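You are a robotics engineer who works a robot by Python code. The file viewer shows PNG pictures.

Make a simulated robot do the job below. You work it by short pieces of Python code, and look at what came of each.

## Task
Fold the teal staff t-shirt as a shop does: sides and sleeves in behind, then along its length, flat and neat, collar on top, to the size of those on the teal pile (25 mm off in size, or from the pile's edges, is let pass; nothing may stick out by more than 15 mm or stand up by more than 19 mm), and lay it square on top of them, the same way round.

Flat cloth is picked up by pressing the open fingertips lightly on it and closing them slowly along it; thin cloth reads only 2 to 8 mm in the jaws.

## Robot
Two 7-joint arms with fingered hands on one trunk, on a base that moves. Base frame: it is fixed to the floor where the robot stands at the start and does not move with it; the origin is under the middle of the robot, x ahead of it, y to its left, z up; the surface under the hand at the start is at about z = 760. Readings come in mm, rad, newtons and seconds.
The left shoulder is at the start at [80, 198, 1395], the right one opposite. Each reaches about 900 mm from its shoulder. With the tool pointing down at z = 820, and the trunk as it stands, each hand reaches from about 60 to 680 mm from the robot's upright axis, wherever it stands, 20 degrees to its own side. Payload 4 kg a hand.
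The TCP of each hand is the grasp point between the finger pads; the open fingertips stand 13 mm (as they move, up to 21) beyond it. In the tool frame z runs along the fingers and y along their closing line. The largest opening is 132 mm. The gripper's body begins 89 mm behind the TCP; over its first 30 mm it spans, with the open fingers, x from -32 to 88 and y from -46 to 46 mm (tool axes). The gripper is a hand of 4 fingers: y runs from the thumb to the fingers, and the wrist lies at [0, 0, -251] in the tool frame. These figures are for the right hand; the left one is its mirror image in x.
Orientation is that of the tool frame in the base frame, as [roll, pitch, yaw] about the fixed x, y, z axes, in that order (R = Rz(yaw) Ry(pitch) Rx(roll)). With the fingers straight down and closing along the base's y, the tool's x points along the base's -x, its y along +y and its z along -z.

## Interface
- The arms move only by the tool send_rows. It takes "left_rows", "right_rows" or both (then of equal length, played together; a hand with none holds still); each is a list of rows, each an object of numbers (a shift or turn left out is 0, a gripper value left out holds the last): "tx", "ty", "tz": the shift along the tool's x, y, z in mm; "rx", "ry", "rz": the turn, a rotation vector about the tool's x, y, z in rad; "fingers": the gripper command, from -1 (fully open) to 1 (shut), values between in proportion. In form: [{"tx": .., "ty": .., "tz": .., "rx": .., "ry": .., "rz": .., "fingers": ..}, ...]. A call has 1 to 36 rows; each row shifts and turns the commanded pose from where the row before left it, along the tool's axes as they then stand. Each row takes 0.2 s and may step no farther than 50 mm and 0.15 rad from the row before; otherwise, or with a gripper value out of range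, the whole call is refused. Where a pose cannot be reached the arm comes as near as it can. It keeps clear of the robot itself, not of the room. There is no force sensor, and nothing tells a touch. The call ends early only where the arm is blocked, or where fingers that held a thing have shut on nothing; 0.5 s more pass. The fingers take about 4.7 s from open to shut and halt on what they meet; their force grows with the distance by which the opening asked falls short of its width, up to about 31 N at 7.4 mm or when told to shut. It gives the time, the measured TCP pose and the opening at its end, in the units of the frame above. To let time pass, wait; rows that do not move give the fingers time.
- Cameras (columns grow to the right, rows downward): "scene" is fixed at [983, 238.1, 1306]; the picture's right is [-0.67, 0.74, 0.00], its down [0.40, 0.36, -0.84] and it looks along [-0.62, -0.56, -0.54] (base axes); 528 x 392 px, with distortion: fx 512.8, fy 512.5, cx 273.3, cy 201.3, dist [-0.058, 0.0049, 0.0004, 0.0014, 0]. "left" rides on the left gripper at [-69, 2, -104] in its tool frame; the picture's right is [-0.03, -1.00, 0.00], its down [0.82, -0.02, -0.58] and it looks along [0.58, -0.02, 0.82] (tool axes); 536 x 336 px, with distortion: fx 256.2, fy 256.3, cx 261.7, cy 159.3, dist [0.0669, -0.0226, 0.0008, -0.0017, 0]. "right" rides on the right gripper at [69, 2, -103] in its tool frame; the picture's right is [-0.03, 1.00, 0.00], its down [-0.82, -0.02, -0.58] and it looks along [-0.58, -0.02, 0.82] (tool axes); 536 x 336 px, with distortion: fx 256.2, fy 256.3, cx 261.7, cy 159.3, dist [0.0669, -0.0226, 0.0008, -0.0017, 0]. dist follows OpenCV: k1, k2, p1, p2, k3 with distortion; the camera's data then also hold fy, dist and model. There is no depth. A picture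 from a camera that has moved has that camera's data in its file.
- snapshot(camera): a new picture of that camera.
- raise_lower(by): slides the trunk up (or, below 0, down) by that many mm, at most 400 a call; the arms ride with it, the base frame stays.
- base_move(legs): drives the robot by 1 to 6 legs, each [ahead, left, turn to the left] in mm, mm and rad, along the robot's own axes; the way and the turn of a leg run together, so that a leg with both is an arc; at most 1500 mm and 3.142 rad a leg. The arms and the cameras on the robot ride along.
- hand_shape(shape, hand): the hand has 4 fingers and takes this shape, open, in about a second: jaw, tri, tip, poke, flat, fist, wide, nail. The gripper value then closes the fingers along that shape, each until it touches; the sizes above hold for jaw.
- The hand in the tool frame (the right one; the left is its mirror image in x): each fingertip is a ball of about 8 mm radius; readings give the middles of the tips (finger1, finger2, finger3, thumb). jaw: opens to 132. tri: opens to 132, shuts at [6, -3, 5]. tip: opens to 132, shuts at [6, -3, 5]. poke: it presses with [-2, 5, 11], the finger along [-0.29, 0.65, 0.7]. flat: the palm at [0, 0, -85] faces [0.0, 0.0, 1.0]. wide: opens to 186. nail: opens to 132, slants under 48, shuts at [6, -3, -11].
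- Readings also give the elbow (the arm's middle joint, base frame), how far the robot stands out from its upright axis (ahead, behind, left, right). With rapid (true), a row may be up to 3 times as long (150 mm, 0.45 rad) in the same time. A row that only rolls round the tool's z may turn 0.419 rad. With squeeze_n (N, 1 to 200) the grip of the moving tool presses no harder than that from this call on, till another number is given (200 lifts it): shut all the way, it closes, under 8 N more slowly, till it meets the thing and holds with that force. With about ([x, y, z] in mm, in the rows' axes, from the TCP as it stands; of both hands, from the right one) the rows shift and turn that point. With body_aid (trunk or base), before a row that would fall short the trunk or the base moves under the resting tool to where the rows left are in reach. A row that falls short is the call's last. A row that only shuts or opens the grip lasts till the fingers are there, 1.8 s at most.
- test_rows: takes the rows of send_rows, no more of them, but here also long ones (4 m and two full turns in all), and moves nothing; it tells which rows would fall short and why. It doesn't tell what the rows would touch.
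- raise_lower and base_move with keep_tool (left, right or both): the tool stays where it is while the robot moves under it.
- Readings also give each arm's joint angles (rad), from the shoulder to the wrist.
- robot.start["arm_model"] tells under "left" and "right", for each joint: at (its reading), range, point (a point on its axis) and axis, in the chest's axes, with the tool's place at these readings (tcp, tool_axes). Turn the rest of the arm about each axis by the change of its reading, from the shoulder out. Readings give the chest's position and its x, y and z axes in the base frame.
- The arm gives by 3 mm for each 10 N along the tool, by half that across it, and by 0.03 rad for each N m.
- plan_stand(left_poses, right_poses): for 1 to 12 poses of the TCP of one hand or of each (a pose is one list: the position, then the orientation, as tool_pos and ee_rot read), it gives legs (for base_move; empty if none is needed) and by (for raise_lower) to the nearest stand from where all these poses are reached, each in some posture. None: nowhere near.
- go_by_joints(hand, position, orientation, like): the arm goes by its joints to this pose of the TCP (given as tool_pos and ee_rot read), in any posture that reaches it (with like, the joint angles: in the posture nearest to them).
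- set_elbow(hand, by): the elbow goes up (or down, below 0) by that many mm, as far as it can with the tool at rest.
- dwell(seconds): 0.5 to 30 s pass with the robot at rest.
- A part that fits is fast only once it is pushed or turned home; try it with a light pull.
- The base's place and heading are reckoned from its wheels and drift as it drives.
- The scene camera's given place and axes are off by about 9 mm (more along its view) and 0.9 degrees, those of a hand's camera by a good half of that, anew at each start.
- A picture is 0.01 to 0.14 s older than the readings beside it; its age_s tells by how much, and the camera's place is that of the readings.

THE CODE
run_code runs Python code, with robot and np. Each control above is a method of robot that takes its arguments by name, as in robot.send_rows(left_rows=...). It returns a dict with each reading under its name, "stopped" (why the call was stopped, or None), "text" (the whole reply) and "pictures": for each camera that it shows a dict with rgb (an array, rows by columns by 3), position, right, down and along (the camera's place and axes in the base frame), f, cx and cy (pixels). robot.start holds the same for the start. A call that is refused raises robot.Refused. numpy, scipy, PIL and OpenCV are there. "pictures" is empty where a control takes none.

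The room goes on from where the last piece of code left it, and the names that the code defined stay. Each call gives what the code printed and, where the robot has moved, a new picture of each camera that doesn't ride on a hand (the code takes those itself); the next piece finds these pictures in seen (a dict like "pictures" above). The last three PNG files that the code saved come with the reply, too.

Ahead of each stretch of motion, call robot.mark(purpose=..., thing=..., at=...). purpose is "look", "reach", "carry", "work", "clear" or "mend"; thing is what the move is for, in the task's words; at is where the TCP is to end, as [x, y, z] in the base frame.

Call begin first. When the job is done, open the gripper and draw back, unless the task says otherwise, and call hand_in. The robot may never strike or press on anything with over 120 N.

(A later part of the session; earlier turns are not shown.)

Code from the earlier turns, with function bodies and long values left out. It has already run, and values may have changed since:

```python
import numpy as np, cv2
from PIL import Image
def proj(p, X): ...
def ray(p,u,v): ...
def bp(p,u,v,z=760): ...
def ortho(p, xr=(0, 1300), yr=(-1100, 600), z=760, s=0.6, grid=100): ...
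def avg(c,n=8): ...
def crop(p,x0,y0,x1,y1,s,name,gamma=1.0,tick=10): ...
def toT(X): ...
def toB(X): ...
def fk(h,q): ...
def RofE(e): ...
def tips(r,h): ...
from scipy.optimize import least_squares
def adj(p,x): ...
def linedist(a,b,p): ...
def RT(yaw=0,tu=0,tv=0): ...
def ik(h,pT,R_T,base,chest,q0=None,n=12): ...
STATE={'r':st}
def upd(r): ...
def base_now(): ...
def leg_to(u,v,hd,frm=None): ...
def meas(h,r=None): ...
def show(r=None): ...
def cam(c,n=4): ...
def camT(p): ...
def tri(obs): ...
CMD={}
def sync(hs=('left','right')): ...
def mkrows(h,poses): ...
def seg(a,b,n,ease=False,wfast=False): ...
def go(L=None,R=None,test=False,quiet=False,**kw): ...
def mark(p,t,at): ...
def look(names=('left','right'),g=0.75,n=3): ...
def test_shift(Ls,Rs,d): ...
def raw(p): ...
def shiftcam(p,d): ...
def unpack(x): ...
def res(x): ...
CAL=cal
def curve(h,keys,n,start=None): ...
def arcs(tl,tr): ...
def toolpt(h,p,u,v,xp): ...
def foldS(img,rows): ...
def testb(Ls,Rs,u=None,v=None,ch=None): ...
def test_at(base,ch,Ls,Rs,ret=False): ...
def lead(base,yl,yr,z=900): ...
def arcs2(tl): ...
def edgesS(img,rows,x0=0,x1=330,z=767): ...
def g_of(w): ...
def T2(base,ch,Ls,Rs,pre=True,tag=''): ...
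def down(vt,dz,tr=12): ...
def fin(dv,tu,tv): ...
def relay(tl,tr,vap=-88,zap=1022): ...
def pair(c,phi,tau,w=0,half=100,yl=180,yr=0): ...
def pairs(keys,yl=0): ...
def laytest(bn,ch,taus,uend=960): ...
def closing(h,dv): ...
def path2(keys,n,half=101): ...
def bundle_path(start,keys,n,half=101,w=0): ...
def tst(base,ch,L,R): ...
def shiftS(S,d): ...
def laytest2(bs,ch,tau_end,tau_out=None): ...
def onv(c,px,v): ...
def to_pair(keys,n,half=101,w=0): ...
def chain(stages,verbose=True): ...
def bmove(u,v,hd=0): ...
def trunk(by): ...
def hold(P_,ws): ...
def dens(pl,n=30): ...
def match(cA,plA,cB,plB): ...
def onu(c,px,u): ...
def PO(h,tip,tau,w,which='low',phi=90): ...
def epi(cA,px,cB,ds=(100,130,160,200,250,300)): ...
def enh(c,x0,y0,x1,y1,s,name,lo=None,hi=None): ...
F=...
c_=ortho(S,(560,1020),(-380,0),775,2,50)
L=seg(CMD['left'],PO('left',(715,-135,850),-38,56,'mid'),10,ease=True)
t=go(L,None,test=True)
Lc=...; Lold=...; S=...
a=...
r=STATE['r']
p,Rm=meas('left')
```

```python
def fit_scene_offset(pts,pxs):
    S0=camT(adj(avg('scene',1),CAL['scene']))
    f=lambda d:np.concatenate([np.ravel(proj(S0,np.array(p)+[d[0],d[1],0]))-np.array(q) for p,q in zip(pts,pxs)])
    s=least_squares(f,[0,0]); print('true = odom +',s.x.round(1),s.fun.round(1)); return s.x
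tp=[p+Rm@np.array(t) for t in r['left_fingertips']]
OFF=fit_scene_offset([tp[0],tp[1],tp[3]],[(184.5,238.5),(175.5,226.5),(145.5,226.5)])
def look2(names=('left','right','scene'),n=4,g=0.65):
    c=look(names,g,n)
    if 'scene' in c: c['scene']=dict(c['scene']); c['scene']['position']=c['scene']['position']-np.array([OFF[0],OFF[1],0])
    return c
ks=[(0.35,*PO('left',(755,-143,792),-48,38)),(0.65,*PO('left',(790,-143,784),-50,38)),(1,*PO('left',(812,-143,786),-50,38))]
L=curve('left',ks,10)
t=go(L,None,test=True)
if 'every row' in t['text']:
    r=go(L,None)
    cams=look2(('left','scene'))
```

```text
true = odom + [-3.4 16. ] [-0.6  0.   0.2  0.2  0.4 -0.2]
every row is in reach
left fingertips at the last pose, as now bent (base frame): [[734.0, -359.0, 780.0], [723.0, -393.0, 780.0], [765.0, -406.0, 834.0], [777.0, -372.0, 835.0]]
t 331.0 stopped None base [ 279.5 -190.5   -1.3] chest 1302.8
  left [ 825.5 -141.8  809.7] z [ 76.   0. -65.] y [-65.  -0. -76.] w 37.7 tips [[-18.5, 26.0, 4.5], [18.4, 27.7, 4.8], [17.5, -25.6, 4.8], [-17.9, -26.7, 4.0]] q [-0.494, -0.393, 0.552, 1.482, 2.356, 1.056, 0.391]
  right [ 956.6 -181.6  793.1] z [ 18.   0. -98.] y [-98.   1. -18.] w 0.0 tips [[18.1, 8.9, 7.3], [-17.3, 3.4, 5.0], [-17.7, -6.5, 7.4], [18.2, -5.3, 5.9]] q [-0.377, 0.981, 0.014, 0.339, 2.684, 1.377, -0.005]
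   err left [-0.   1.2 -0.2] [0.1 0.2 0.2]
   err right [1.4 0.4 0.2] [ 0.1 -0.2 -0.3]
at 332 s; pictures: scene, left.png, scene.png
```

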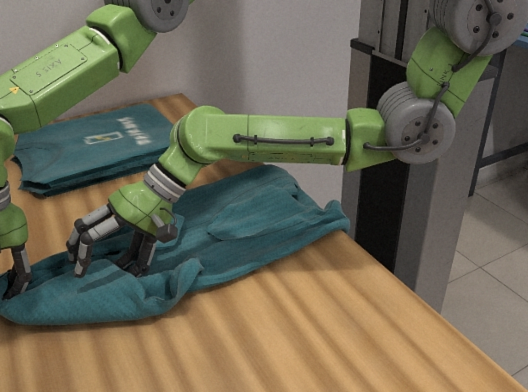

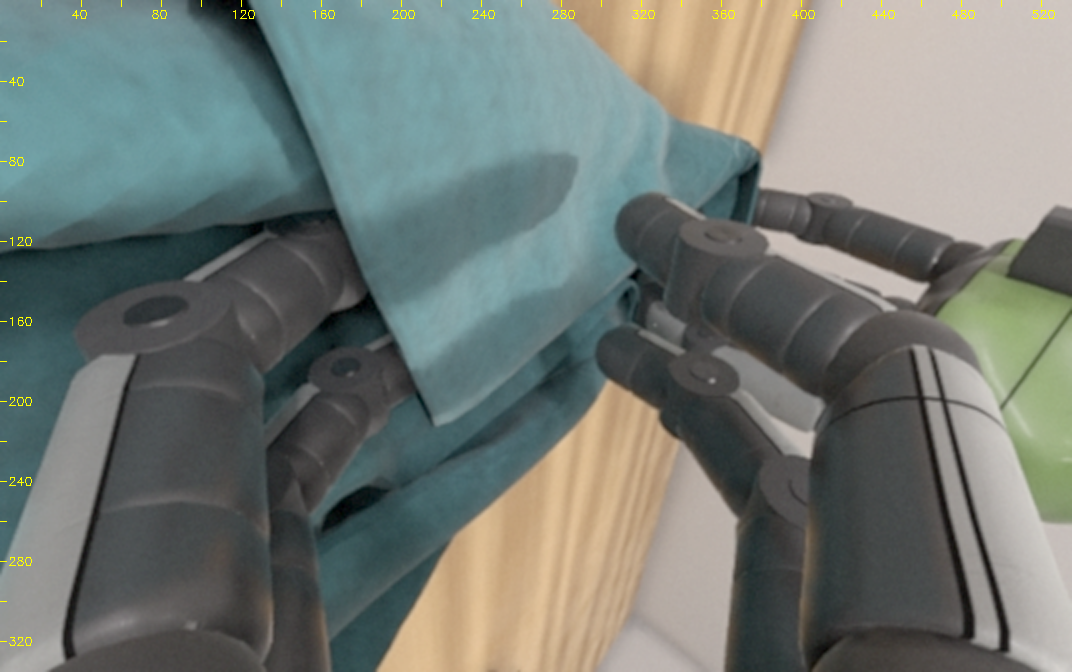

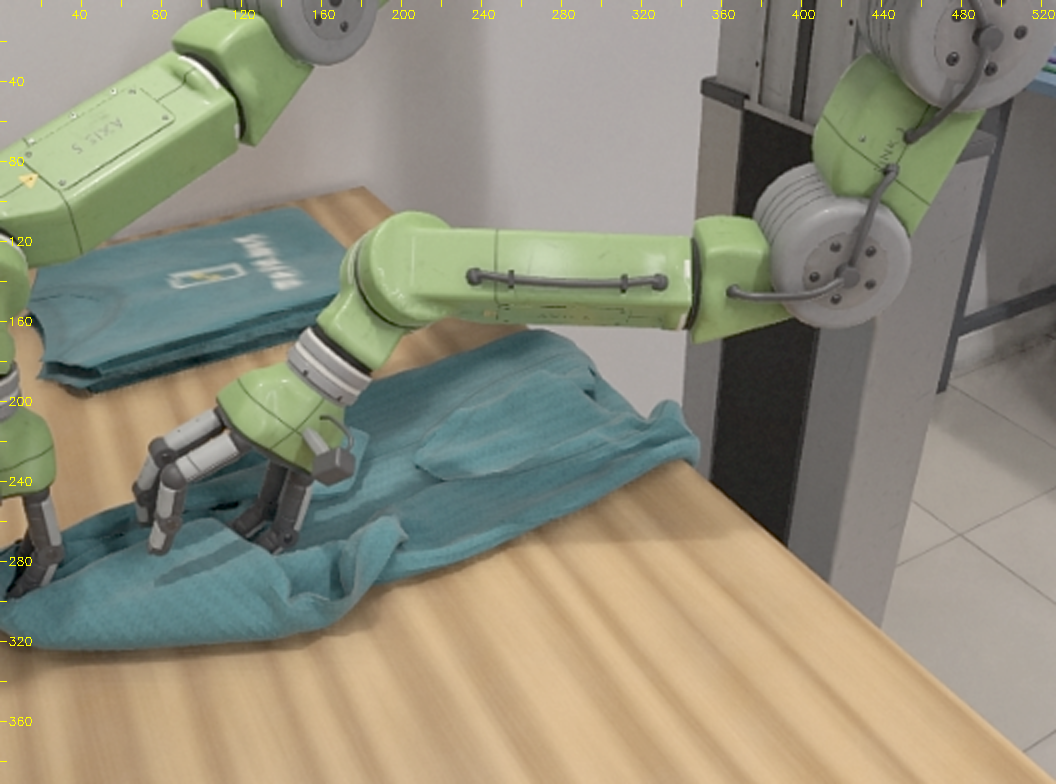

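```python
L=curve('left',[(1,*PO('left',(814,-143,790),-50,0))],8); L+=[L[-1]]
L+=curve('left',[(0.35,*PO('left',(822,-135,835),-42,0,'mid',95)),(1,*PO('left',(868,-85,885),-18,0,'mid',130))],12,L[-1])
t=go(L,None,test=True)
if 'every row' in t['text']:
    r=go(L,None)
    cams=look2()
```

```text
every row is in reach
left fingertips at the last pose, as now bent (base frame): [[774.0, -331.0, 878.0], [787.0, -365.0, 877.0], [833.0, -346.0, 894.0], [820.0, -312.0, 894.0]]
t 340.9 stopped None base [ 279.5 -190.5   -1.3] chest 1302.8
  left [866.8 -85.5 890.2] z [ 23.  20. -95.] y [-73. -61. -31.] w 0.0 tips [[-18.3, 9.9, 5.8], [18.0, 6.0, 6.4], [17.9, -4.7, 4.0], [-19.1, -3.3, 6.1]] q [-0.295, 0.059, 0.829, 1.044, 2.105, 2.183, 0.171]
  right [ 957.1 -181.4  793.1] z [ 18.   0. -98.] y [-98.   1. -18.] w 0.0 tips [[18.1, 8.9, 7.3], [-17.3, 3.4, 5.0], [-17.7, -6.5, 7.4], [18.2, -5.3, 5.9]] q [-0.377, 0.976, 0.021, 0.34, 2.683, 1.381, -0.005]
   err left [0.  0.5 0.4] [ 0.   0.1 -0. ]
   err right [2.  0.6 0.2] [ 0.2 -0.2 -0.3]
at 341 s; pictures: scene, left.png, right.png, scene.png
```

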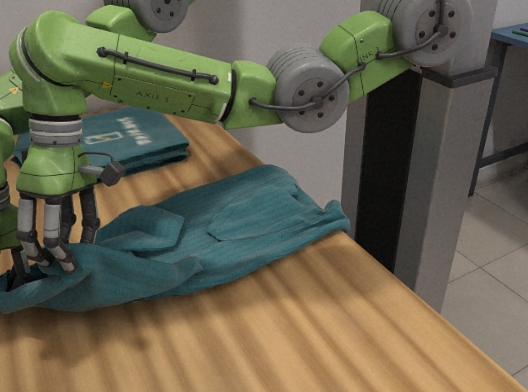

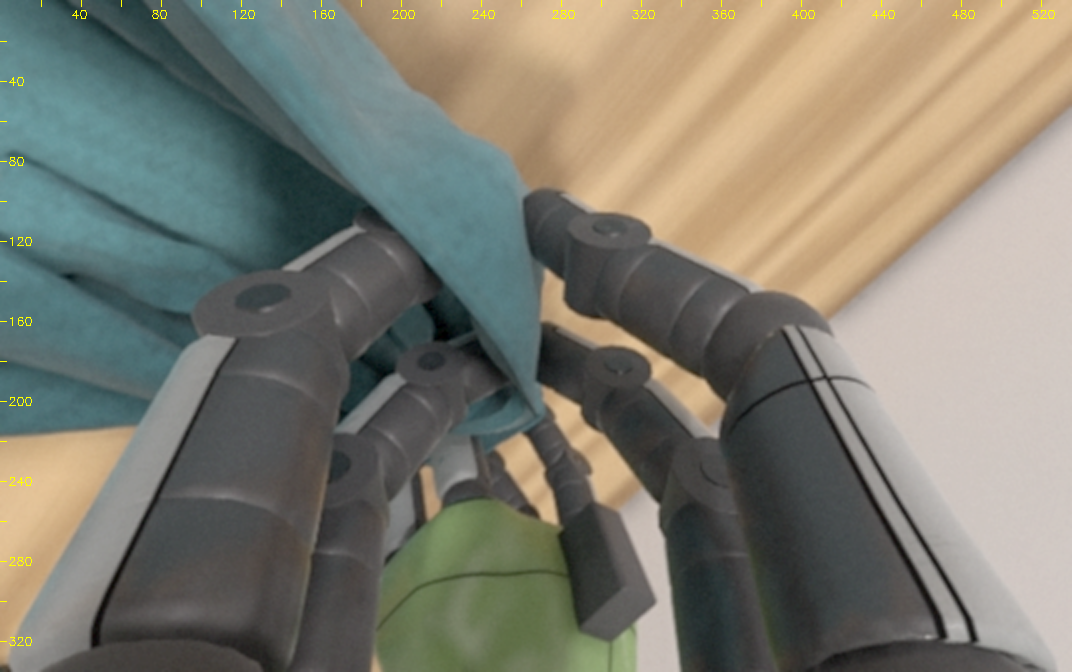

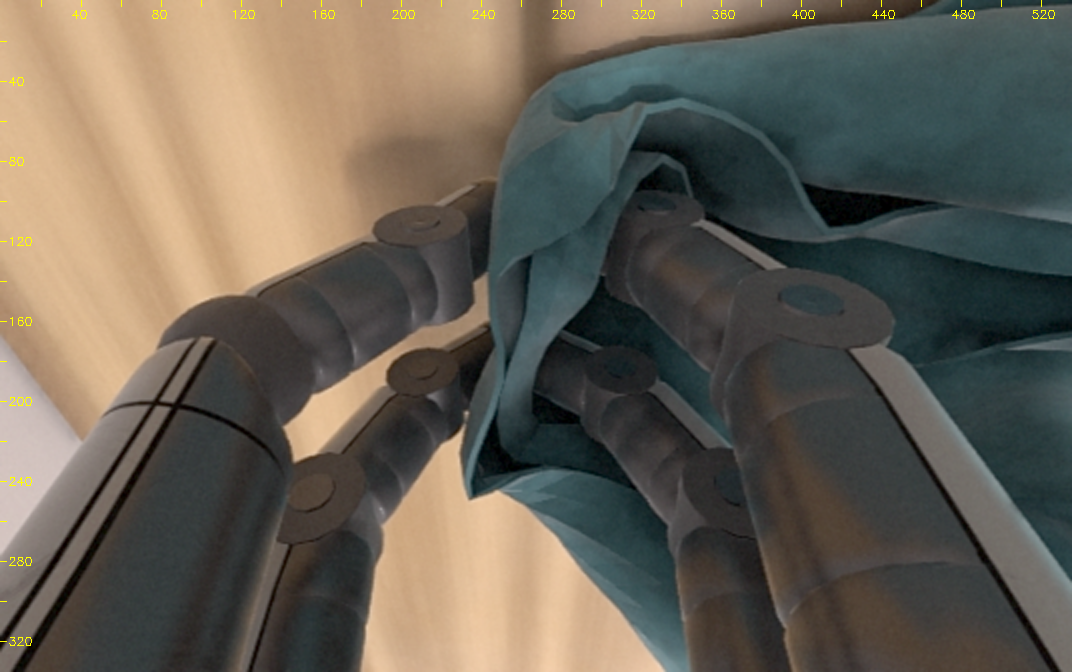

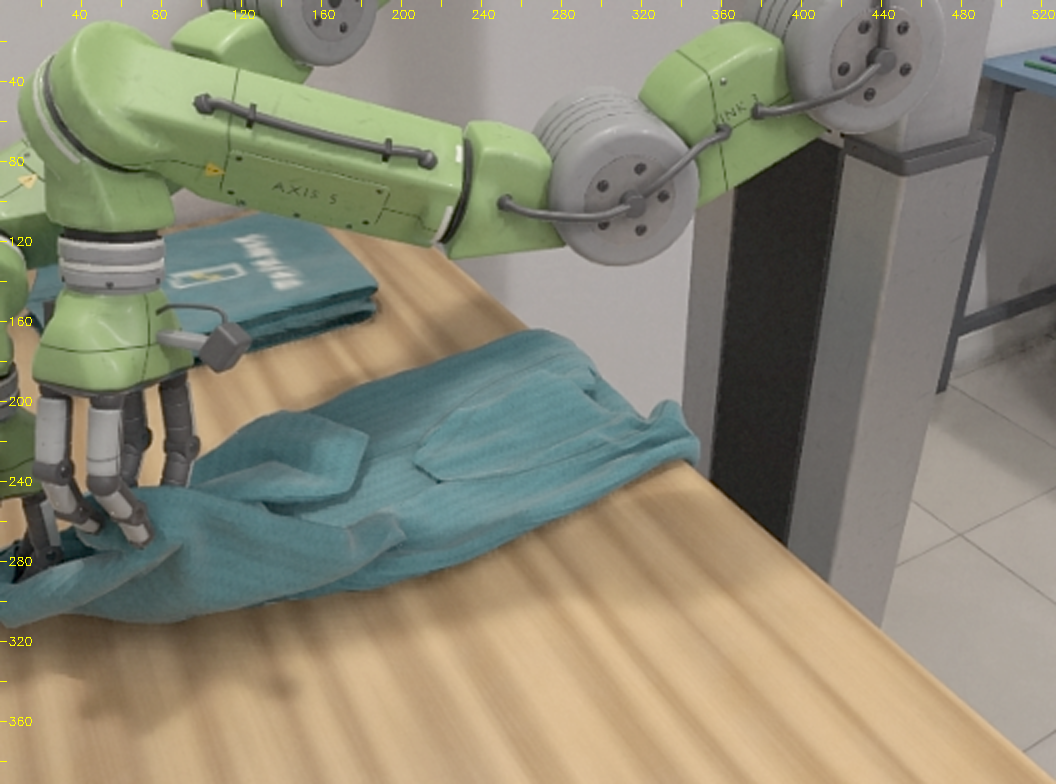

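```python
L=curve('left',[(0.5,*PO('left',(905,-48,872),-8,0,'mid',152)),(1,*PO('left',(932,-22,838),0,0,'mid',170))],10)
t=go(L,None,test=True)
if 'every row' in t['text']:
    r=go(L,None)
    cams=look2()
```

```text
every row is in reach
left fingertips at the last pose, as now bent (base frame): [[863.0, -298.0, 838.0], [897.0, -311.0, 838.0], [902.0, -301.0, 839.0], [869.0, -285.0, 838.0]]
t 344.5 stopped None base [ 279.5 -190.5   -1.3] chest 1302.8
  left [932.5 -20.8 843.9] z [   0.    0. -100.] y [-17. -99.  -0.] w 0.0 tips [[-18.3, 9.9, 5.8], [18.0, 6.0, 6.4], [18.1, -5.1, 5.6], [-19.1, -3.3, 6.1]] q [-0.033, 0.616, 0.361, 0.696, 2.445, 2.058, 0.754]
  right [ 957.5 -180.9  792.7] z [ 18.   0. -98.] y [-98.   1. -18.] w 0.0 tips [[18.1, 8.9, 7.3], [-17.3, 3.4, 5.0], [-17.7, -6.5, 7.4], [18.2, -5.3, 5.9]] q [-0.377, 0.974, 0.023, 0.342, 2.683, 1.381, -0.005]
   err left [0.5 1.2 0.9] [ 0.2 -0.   0.1]
   err right [ 2.4  1.1 -0.2] [ 0.1 -0.2 -0.3]
at 345 s; pictures: scene, left.png, right.png, scene.png
```

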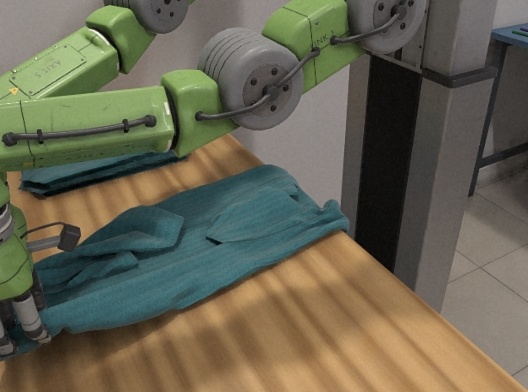

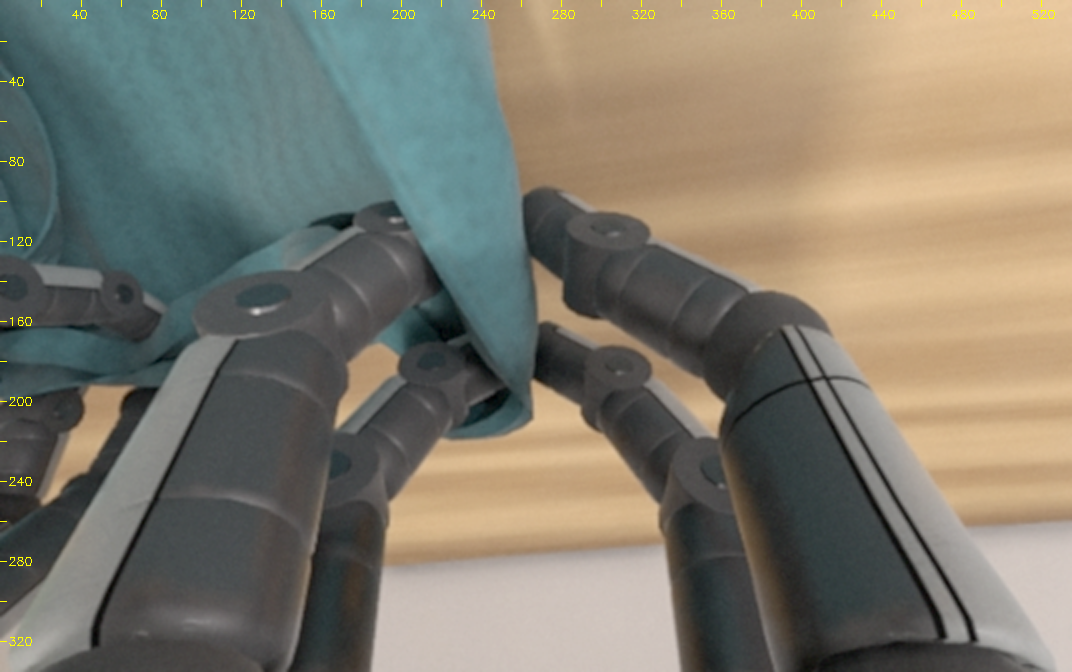

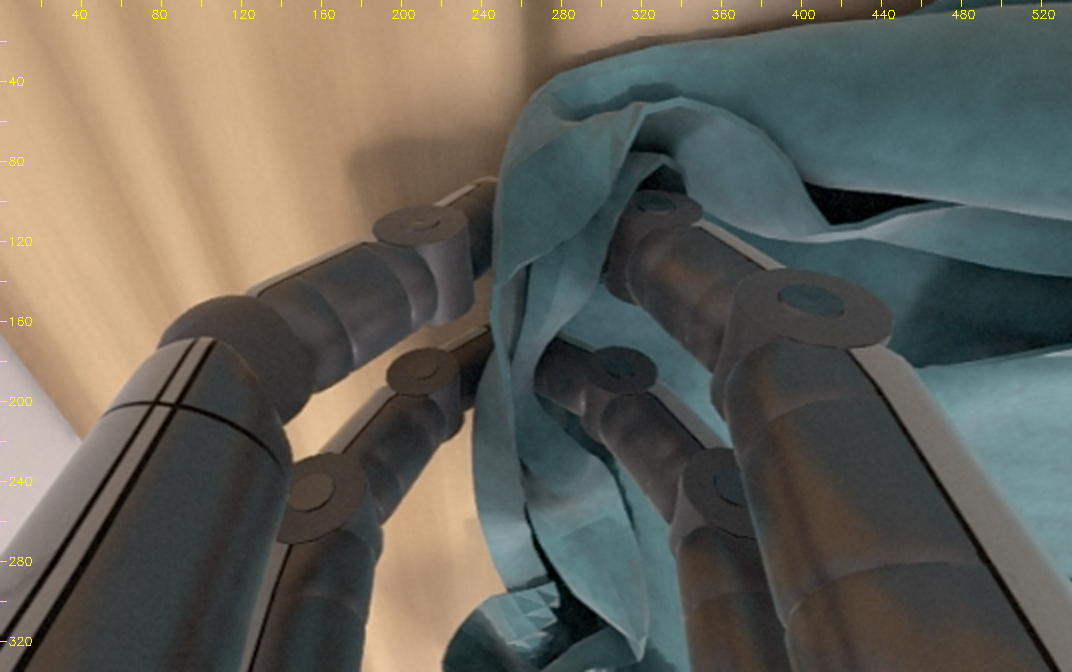

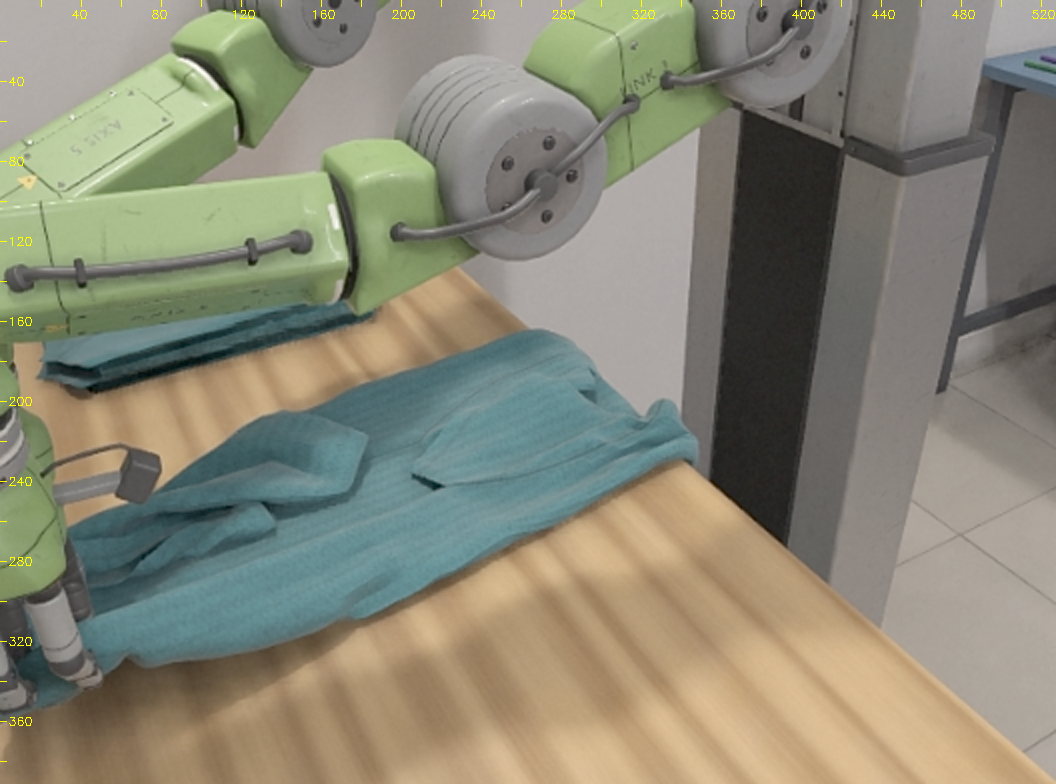

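```python
before={h:meas(h)[0] for h in CMD}
r=upd(robot.base_move(legs=[leg_to(335,-190,-1.3)],keep_tool='both'))
print(r['stopped']); ws={h:CMD[h][2] for h in CMD}; sync(); show()
for h in CMD: print(h,meas(h)[0]-before[h])
R=curve('right',[(0.3,*PO('right',(960,-182,782),5,0,'mid')),(0.55,*PO('right',(962,-182,780),8,30,'mid')),(0.8,*PO('right',(990,-182,792),6,36,'mid')),(1,*PO('right',(990,-190,850),0,50,'mid'))],14)
t=go(None,R,test=True)
```

```text
None
t 346.4 stopped None base [ 337.8 -189.7   -1.1] chest 1304.6
  left [930.6 -21.3 844.2] z [   0.    0. -100.] y [-17. -99.  -0.] w 0.0 tips [[-18.3, 9.9, 5.8], [18.0, 6.0, 6.4], [18.1, -5.1, 5.6], [-19.1, -3.3, 6.1]] q [-0.038, 0.304, 0.576, 0.913, 2.334, 2.243, 0.649]
  right [ 954.1 -182.3  794. ] z [ 18.   0. -98.] y [-98.   1. -18.] w 0.0 tips [[18.1, 8.9, 7.3], [-17.3, 3.4, 5.0], [-17.7, -6.5, 7.4], [18.2, -5.3, 5.9]] q [-0.412, 0.482, 0.379, 0.728, 2.553, 1.703, -0.113]
left [-1.8 -0.6  0.3]
right [-3.4 -1.4  1.3]
right hand would fall short: row 9, 10 (row 9: the arm is stretched; short by 7.0 mm and 0.0 rad; another posture of the arm reaches the last pose; with body_aid the robot looks for a place from which the rows are in reach)
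right fingertips at the last pose, as now bent (base frame): [[876.0, -491.0, 848.0], [890.0, -458.0, 850.0], [901.0, -461.0, 848.0], [889.0, -495.0, 848.0]]
at 347 s; pictures: scene
```

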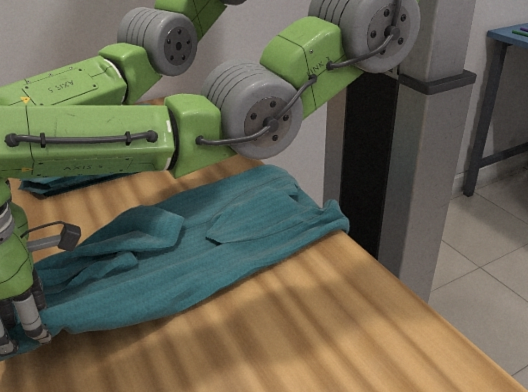

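```python
R=curve('right',[(0.14,*PO('right',(958,-182,782),3,0,'mid')),(0.3,*PO('right',(962,-182,780),4,32,'mid')),(0.45,*PO('right',(992,-182,788),-3,36,'mid')),(0.6,*PO('right',(985,-190,850),-6,50,'mid')),(1,*PO('right',(800,-235,890),-10,80,'mid'))],26)
t=go(None,R,test=True)
if 'every row' in t['text']:
    r=go(None,R)
    cams=look2(n=6)
```

```text
right hand would fall short: row 10 (row 10: the arm is stretched; short by 12.0 mm and 0.035 rad; another posture of the arm reaches the last pose; with body_aid the robot looks for a place from which the rows are in reach)
right fingertips at the last pose, as now bent (base frame): [[682.0, -478.0, 886.0], [696.0, -444.0, 889.0], [706.0, -448.0, 889.0], [695.0, -482.0, 889.0]]
at 347 s; pictures: scene
```

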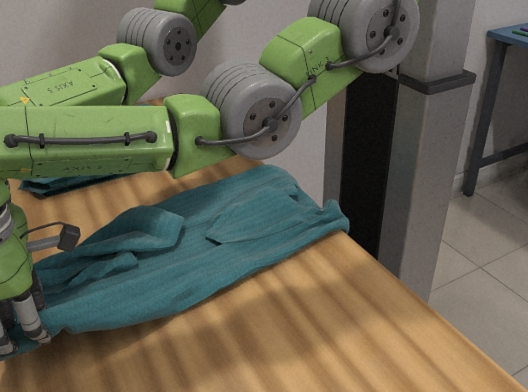

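```python
R=curve('right',[(0.14,*PO('right',(957,-182,782),-2,0,'mid')),(0.3,*PO('right',(960,-182,780),-3,32,'mid')),(0.45,*PO('right',(990,-182,788),-10,36,'mid')),(0.6,*PO('right',(982,-190,850),-12,50,'mid')),(1,*PO('right',(800,-235,890),-10,80,'mid'))],26)
t=go(None,R,test=True)
if 'every row' in t['text']:
    r=go(None,R)
    cams=look2(n=6)
```

```text
every row is in reach
right fingertips at the last pose, as now bent (base frame): [[682.0, -478.0, 886.0], [696.0, -444.0, 889.0], [706.0, -448.0, 889.0], [695.0, -482.0, 889.0]]
t 352.6 stopped None base [ 337.7 -189.8   -1.1] chest 1304.6
  left [932.  -21.5 843.6] z [  -0.    0. -100.] y [-17. -99.  -0.] w 0.0 tips [[-18.3, 9.9, 5.8], [18.0, 6.0, 6.4], [18.1, -5.1, 5.6], [-19.1, -3.3, 6.1]] q [-0.038, 0.312, 0.569, 0.908, 2.337, 2.239, 0.653]
  right [ 800.4 -235.6  895.1] z [ 17.  -0. -99.] y [-99.  -0. -17.] w 79.2 tips [[18.1, 47.7, 6.0], [-17.8, 47.2, 4.6], [-17.9, -47.3, 4.9], [17.1, -47.4, 5.8]] q [-0.442, -0.318, 1.028, 1.319, 2.169, 2.381, -0.503]
   err left [ 1.3 -0.2 -0.6] [ 0.   0.1 -0. ]
   err right [ 1.3 -0.6  0.2] [-0.1  0.1  0.1]
at 353 s; pictures: scene, left.png, right.png, scene.png
```

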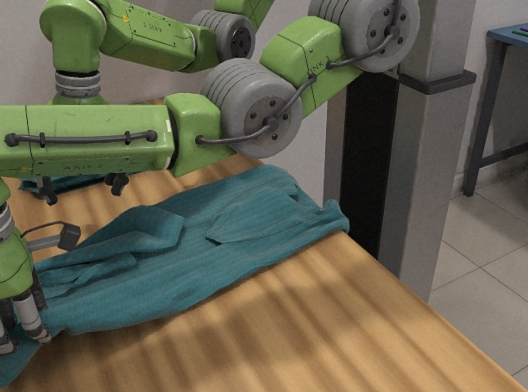

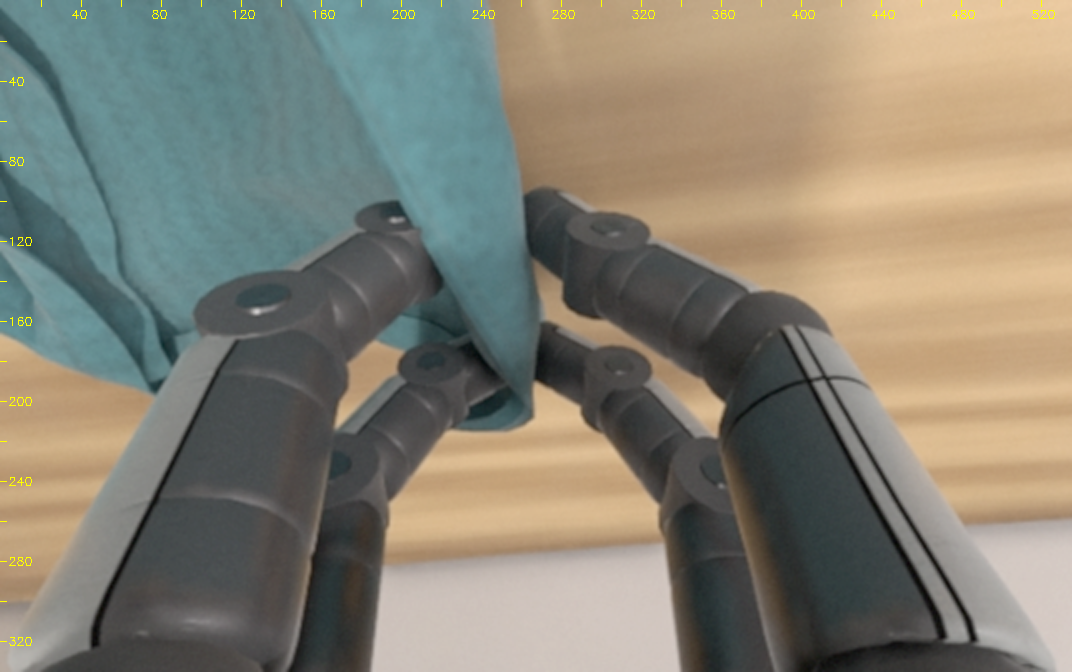

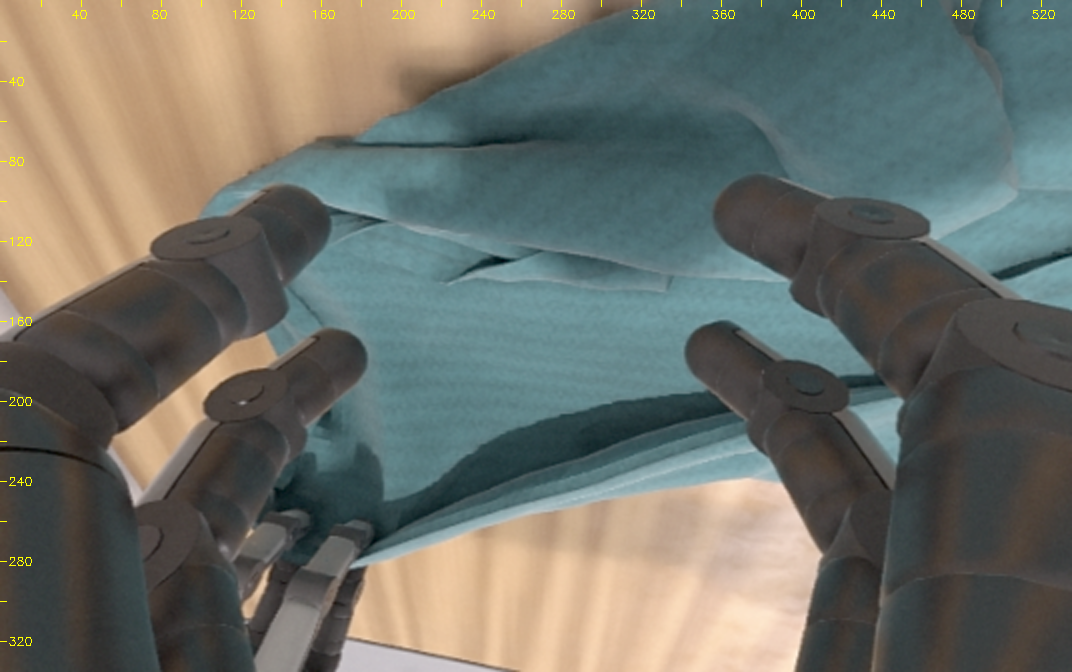

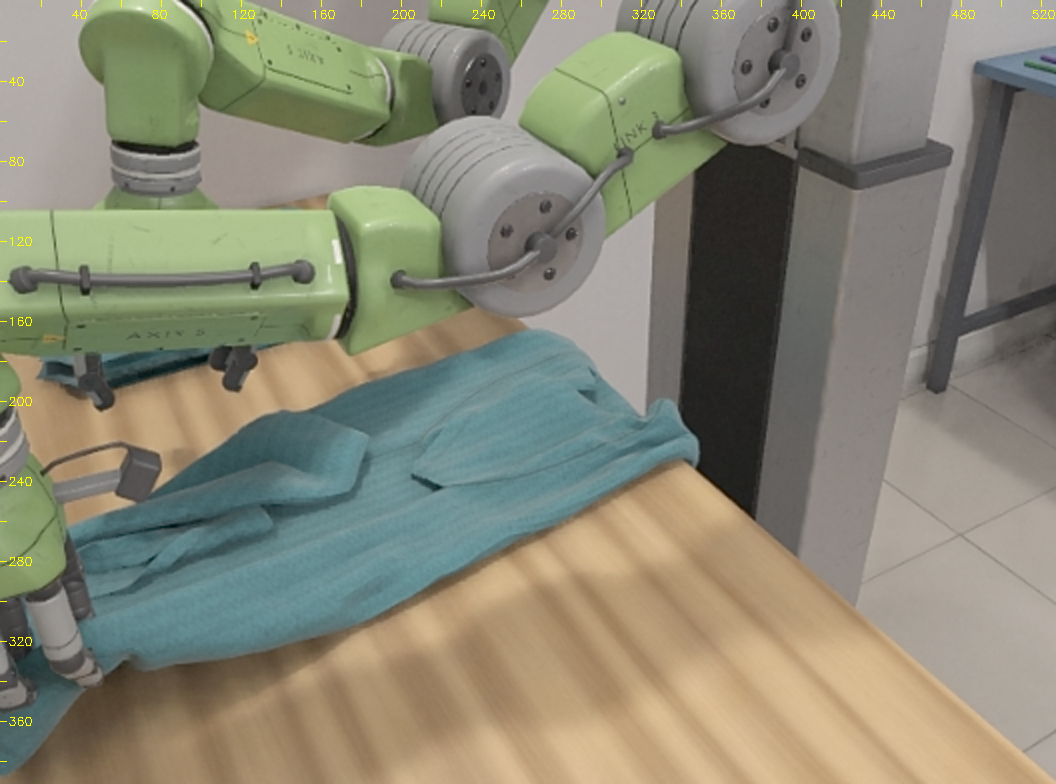

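```python
cams=look2(n=12);Lc=cams['left'];Rc=cams['right'];S=cams['scene']
enh(Rc,150,40,420,180,4.5,'r1.png'); enh(S,20,195,200,310,7,'s1.png')
for nm,a,b_ in (('tab a',(332,145),(136,261)),('tab b',(334,137),(129,251)),('tab left end',(222,141),(72,283)),('R peak',(506,95),(183,217)),('R b',(430,135),(173,244)),('Rridge',(370,55),(136,231))):
    X,e=tri([(Rc,a),(S,b_)]); print(nm,X.round(),e)
print(tri([(Rc,(332,145)),(Lold,(243,156))]))
a=ortho(Rc,(600,1020),(-380,40),772,2,50)
Image.fromarray((255*(a/255.)**0.7).astype(np.uint8)).save('o.png')
```

```text
tab a [ 756. -167.  777.] [0.3, 0.3]
tab b [ 758. -183.  788.] [2.3, 2.3]
tab left end [ 860. -164.  780.] [3.6, 3.6]
R peak [ 650. -226.  791.] [1.6, 1.6]
R b [ 683. -184.  775.] [5.6, 5.6]
Rridge [ 735. -247.  775.] [3.6, 3.6]
(array([ 755.7, -167.3,  777.2]), [0.3, 0.3])
at 353 s; pictures: r1.png, s1.png, o.png
```

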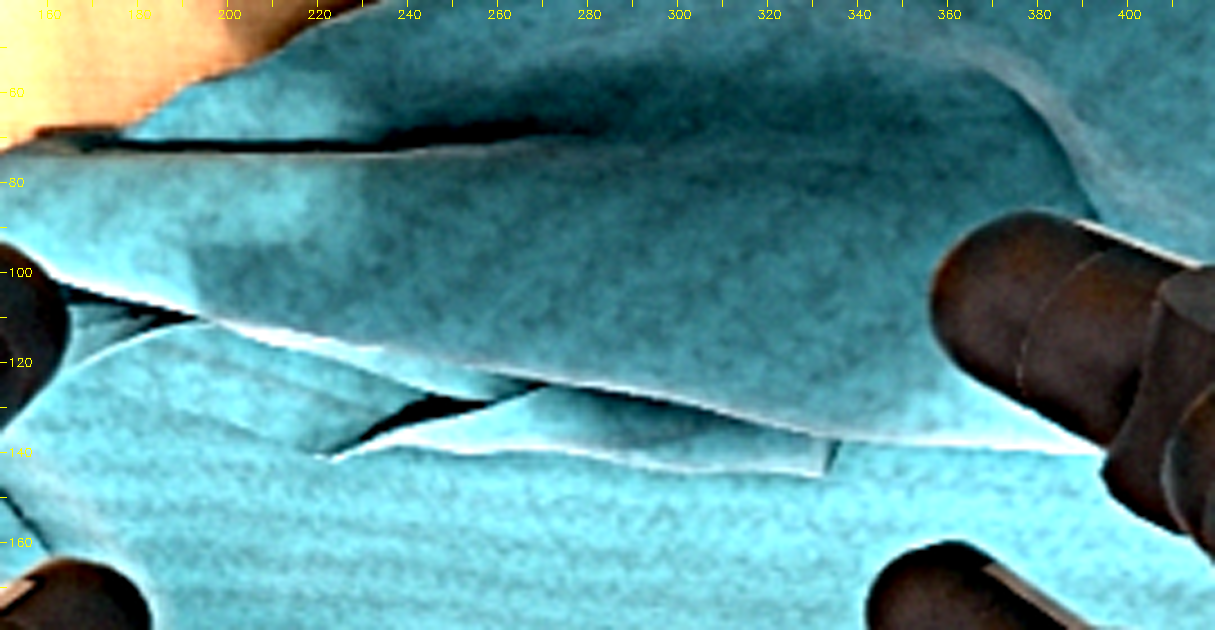

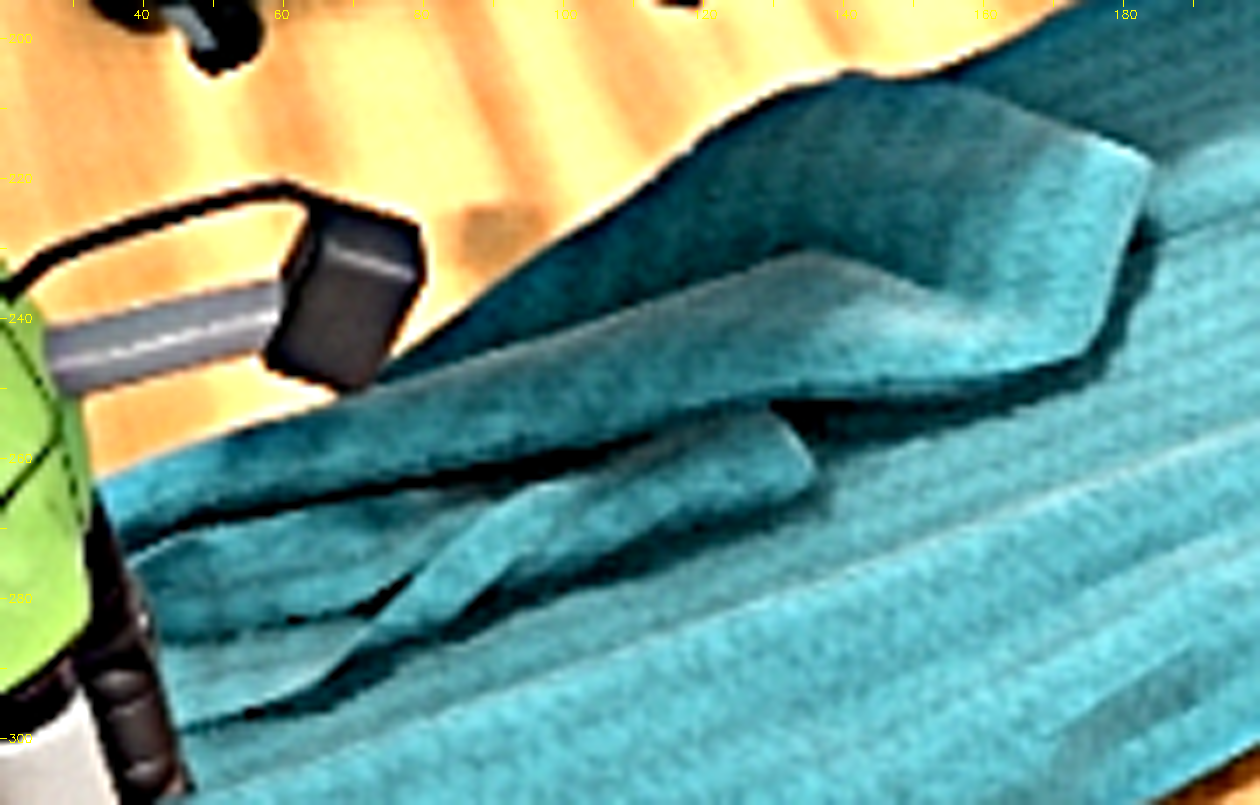

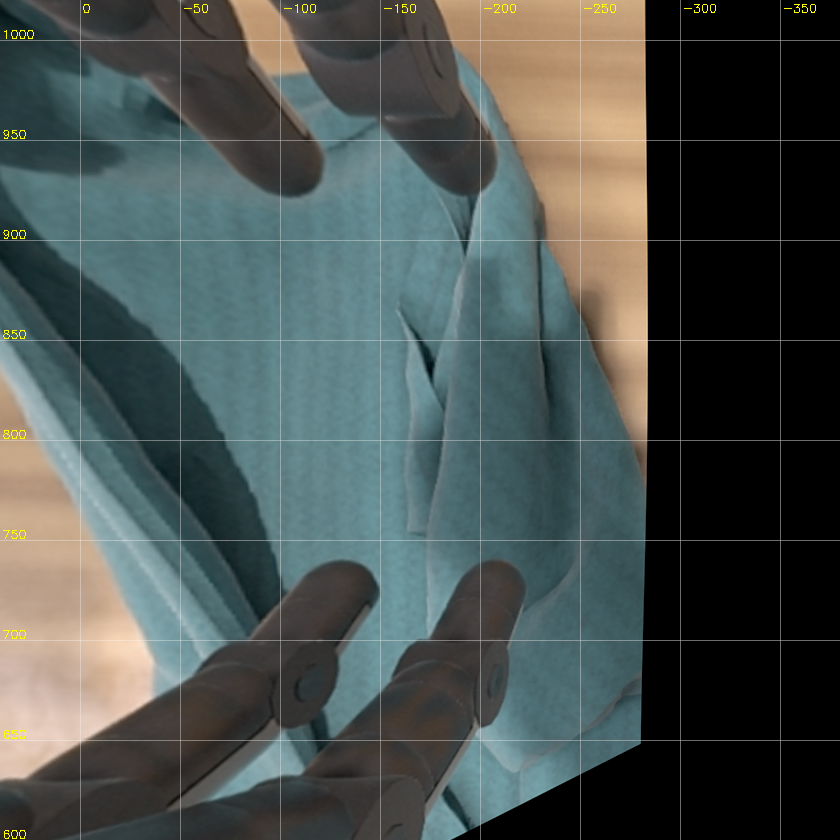

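```python
for x in match(S,[(60,265),(80,261),(100,258),(120,253),(135,251),(150,251),(165,248)],Rc,[(160,100),(195,110),(270,125),(335,137),(395,140),(440,130)]): print('roll',x)
for x in match(S,[(95,273),(110,270),(122,266),(133,263)],Rc,[(222,141),(240,139),(275,139),(300,143),(332,145)]): print('tab edge',x)
for x in match(Lold,[(290,188),(260,179),(240,173),(215,165)],Rc,[(160,100),(195,110),(270,125),(335,137),(395,140),(440,130)]): print('roll/L',x)
```

```text
roll ((865, -199, 791), 0.1)
roll ((835, -195, 790), 0.1)
roll ((806, -189, 788), 0.3)
roll ((775, -185, 788), 0.3)
roll ((752, -181, 786), 0.1)
roll ((729, -178, 779), 0.4)
roll ((704, -176, 776), 0.0)
tab edge ((820, -169, 778), 0.2)
tab edge ((798, -167, 776), 0.1)
tab edge ((779, -167, 777), 0.2)
tab edge ((761, -166, 776), 0.1)
roll/L ((817, -199, 802), 0.4)
roll/L ((778, -190, 796), 0.0)
roll/L ((753, -184, 791), 0.2)
roll/L ((720, -179, 781), 0.2)
at 353 s; pictures: none, as the robot has not moved
```

```python
mark('mend','right hem corner of the teal t-shirt',(778,-156,790))
ks=[(0.4,*PO('right',(735,-170,825),-30,36)),(0.62,*PO('right',(734,-157,782),-35,34)),(0.78,*PO('right',(750,-156,773.5),-35,34)),(1,*PO('right',(772,-156,774),-35,34))]
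R=curve('right',ks,18)
R=[(p,Rm,34 if i>2 else w) for i,(p,Rm,w) in enumerate(R)]
t=go(None,R,test=True)
if 'every row' in t['text']:
    r=go(None,R)
    cams=look2(('right','scene'),n=6); enh(cams['right'],170,40,400,230,4.5,'r1.png')
```

```text
every row is in reach
right fingertips at the last pose, as now bent (base frame): [[668.0, -390.0, 760.0], [679.0, -356.0, 761.0], [753.0, -379.0, 815.0], [743.0, -414.0, 815.0]]
t 356.5 stopped None base [ 337.7 -189.8   -1.1] chest 1304.6
  left [931.6 -21.6 843.8] z [   0.    0. -100.] y [-17. -99.  -0.] w 0.0 tips [[-18.3, 9.9, 5.8], [18.0, 6.0, 6.4], [18.1, -5.1, 5.6], [-19.1, -3.3, 6.1]] q [-0.038, 0.312, 0.569, 0.908, 2.337, 2.239, 0.653]
  right [ 790.4 -156.2  792.1] z [ 57.  -0. -82.] y [-82.  -0. -57.] w 34.0 tips [[18.4, 25.0, 5.2], [-18.4, 24.9, 6.3], [-18.0, -24.6, 4.0], [18.3, -24.8, 5.2]] q [-0.806, -0.312, 0.541, 1.492, 2.253, 1.539, 0.367]
   err left [ 0.9 -0.2 -0.4] [0. 0. 0.]
   err right [ 0.8 -0.2 -0.3] [-0.1  0.3 -0. ]
at 357 s; pictures: scene, right.png, scene.png, r1.png
```

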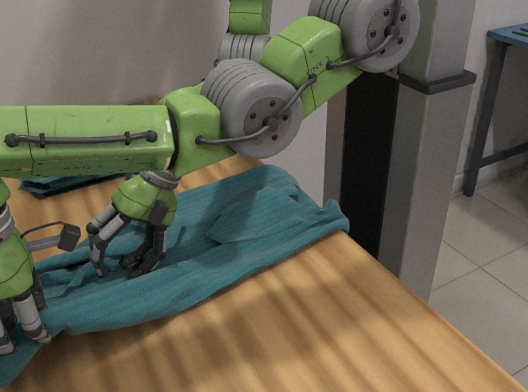

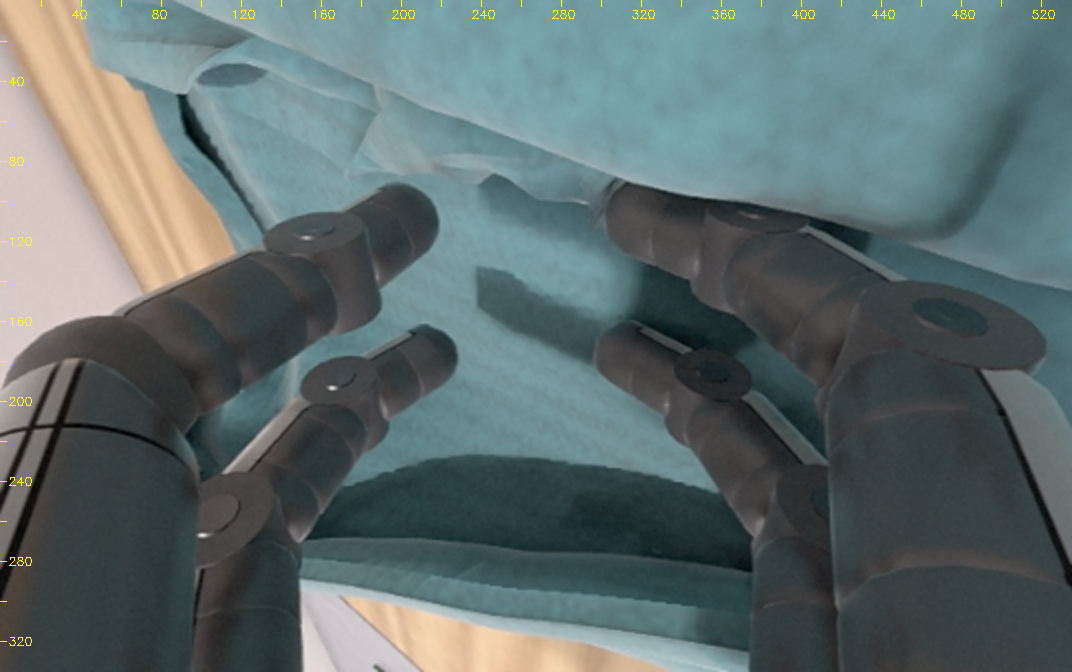

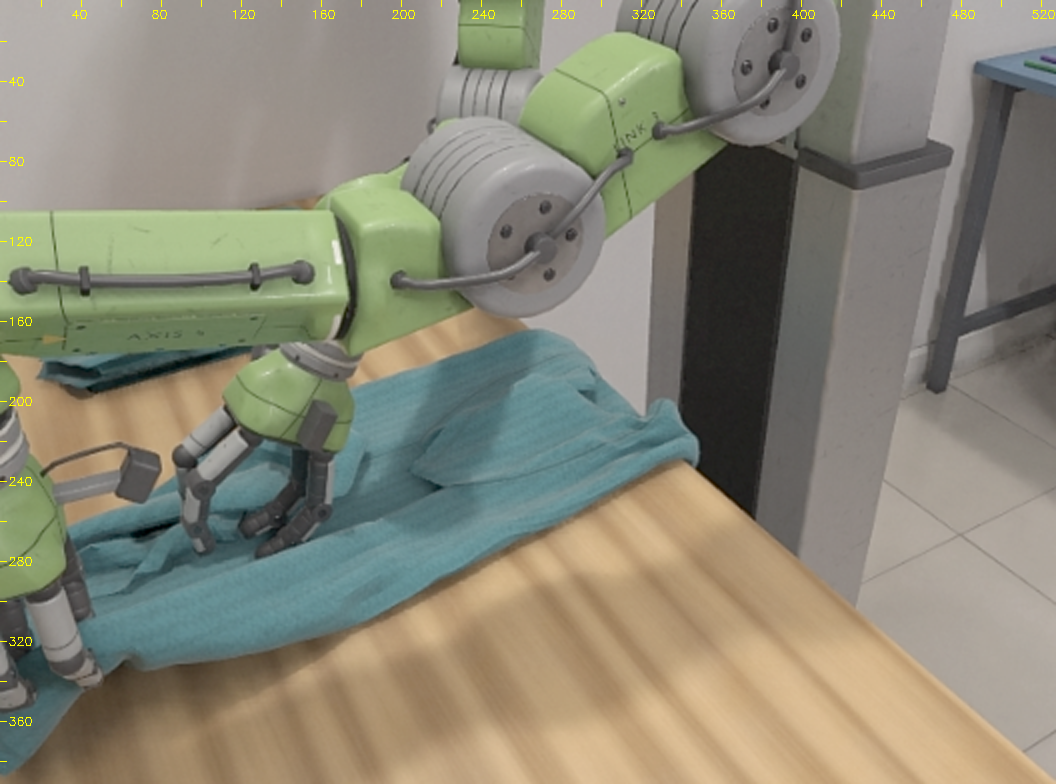

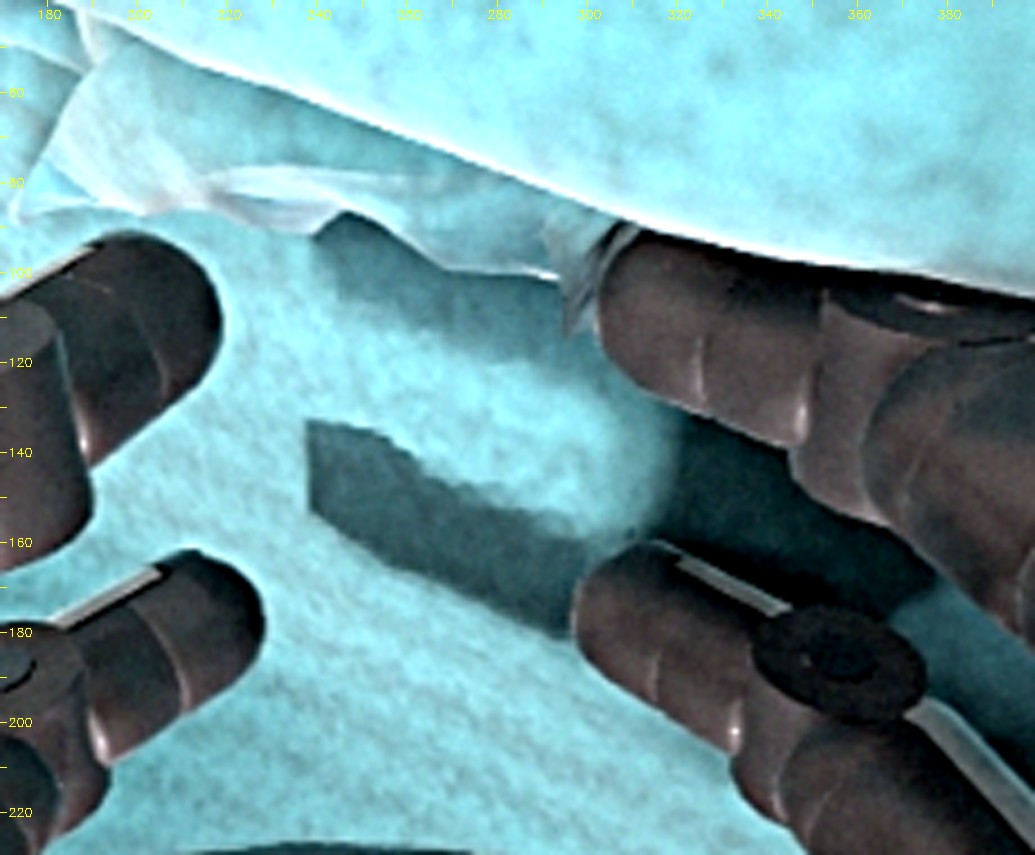

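```python
import inspect
show()
```

```text
t 356.5 stopped None base [ 337.7 -189.8   -1.1] chest 1304.6
  left [931.6 -21.6 843.8] z [   0.    0. -100.] y [-17. -99.  -0.] w 0.0 tips [[-18.3, 9.9, 5.8], [18.0, 6.0, 6.4], [18.1, -5.1, 5.6], [-19.1, -3.3, 6.1]] q [-0.038, 0.312, 0.569, 0.908, 2.337, 2.239, 0.653]
  right [ 790.4 -156.2  792.1] z [ 57.  -0. -82.] y [-82.  -0. -57.] w 34.0 tips [[18.4, 25.0, 5.2], [-18.4, 24.9, 6.3], [-18.0, -24.6, 4.0], [18.3, -24.8, 5.2]] q [-0.806, -0.312, 0.541, 1.492, 2.253, 1.539, 0.367]
at 357 s; pictures: none, as the robot has not moved
```

```python
P=look2()
print(type(P), P.keys() if hasattr(P,'keys') else None)
```

```text
<class 'dict'> dict_keys(['left', 'right', 'scene'])
at 357 s; pictures: left.png, right.png, scene.png
```

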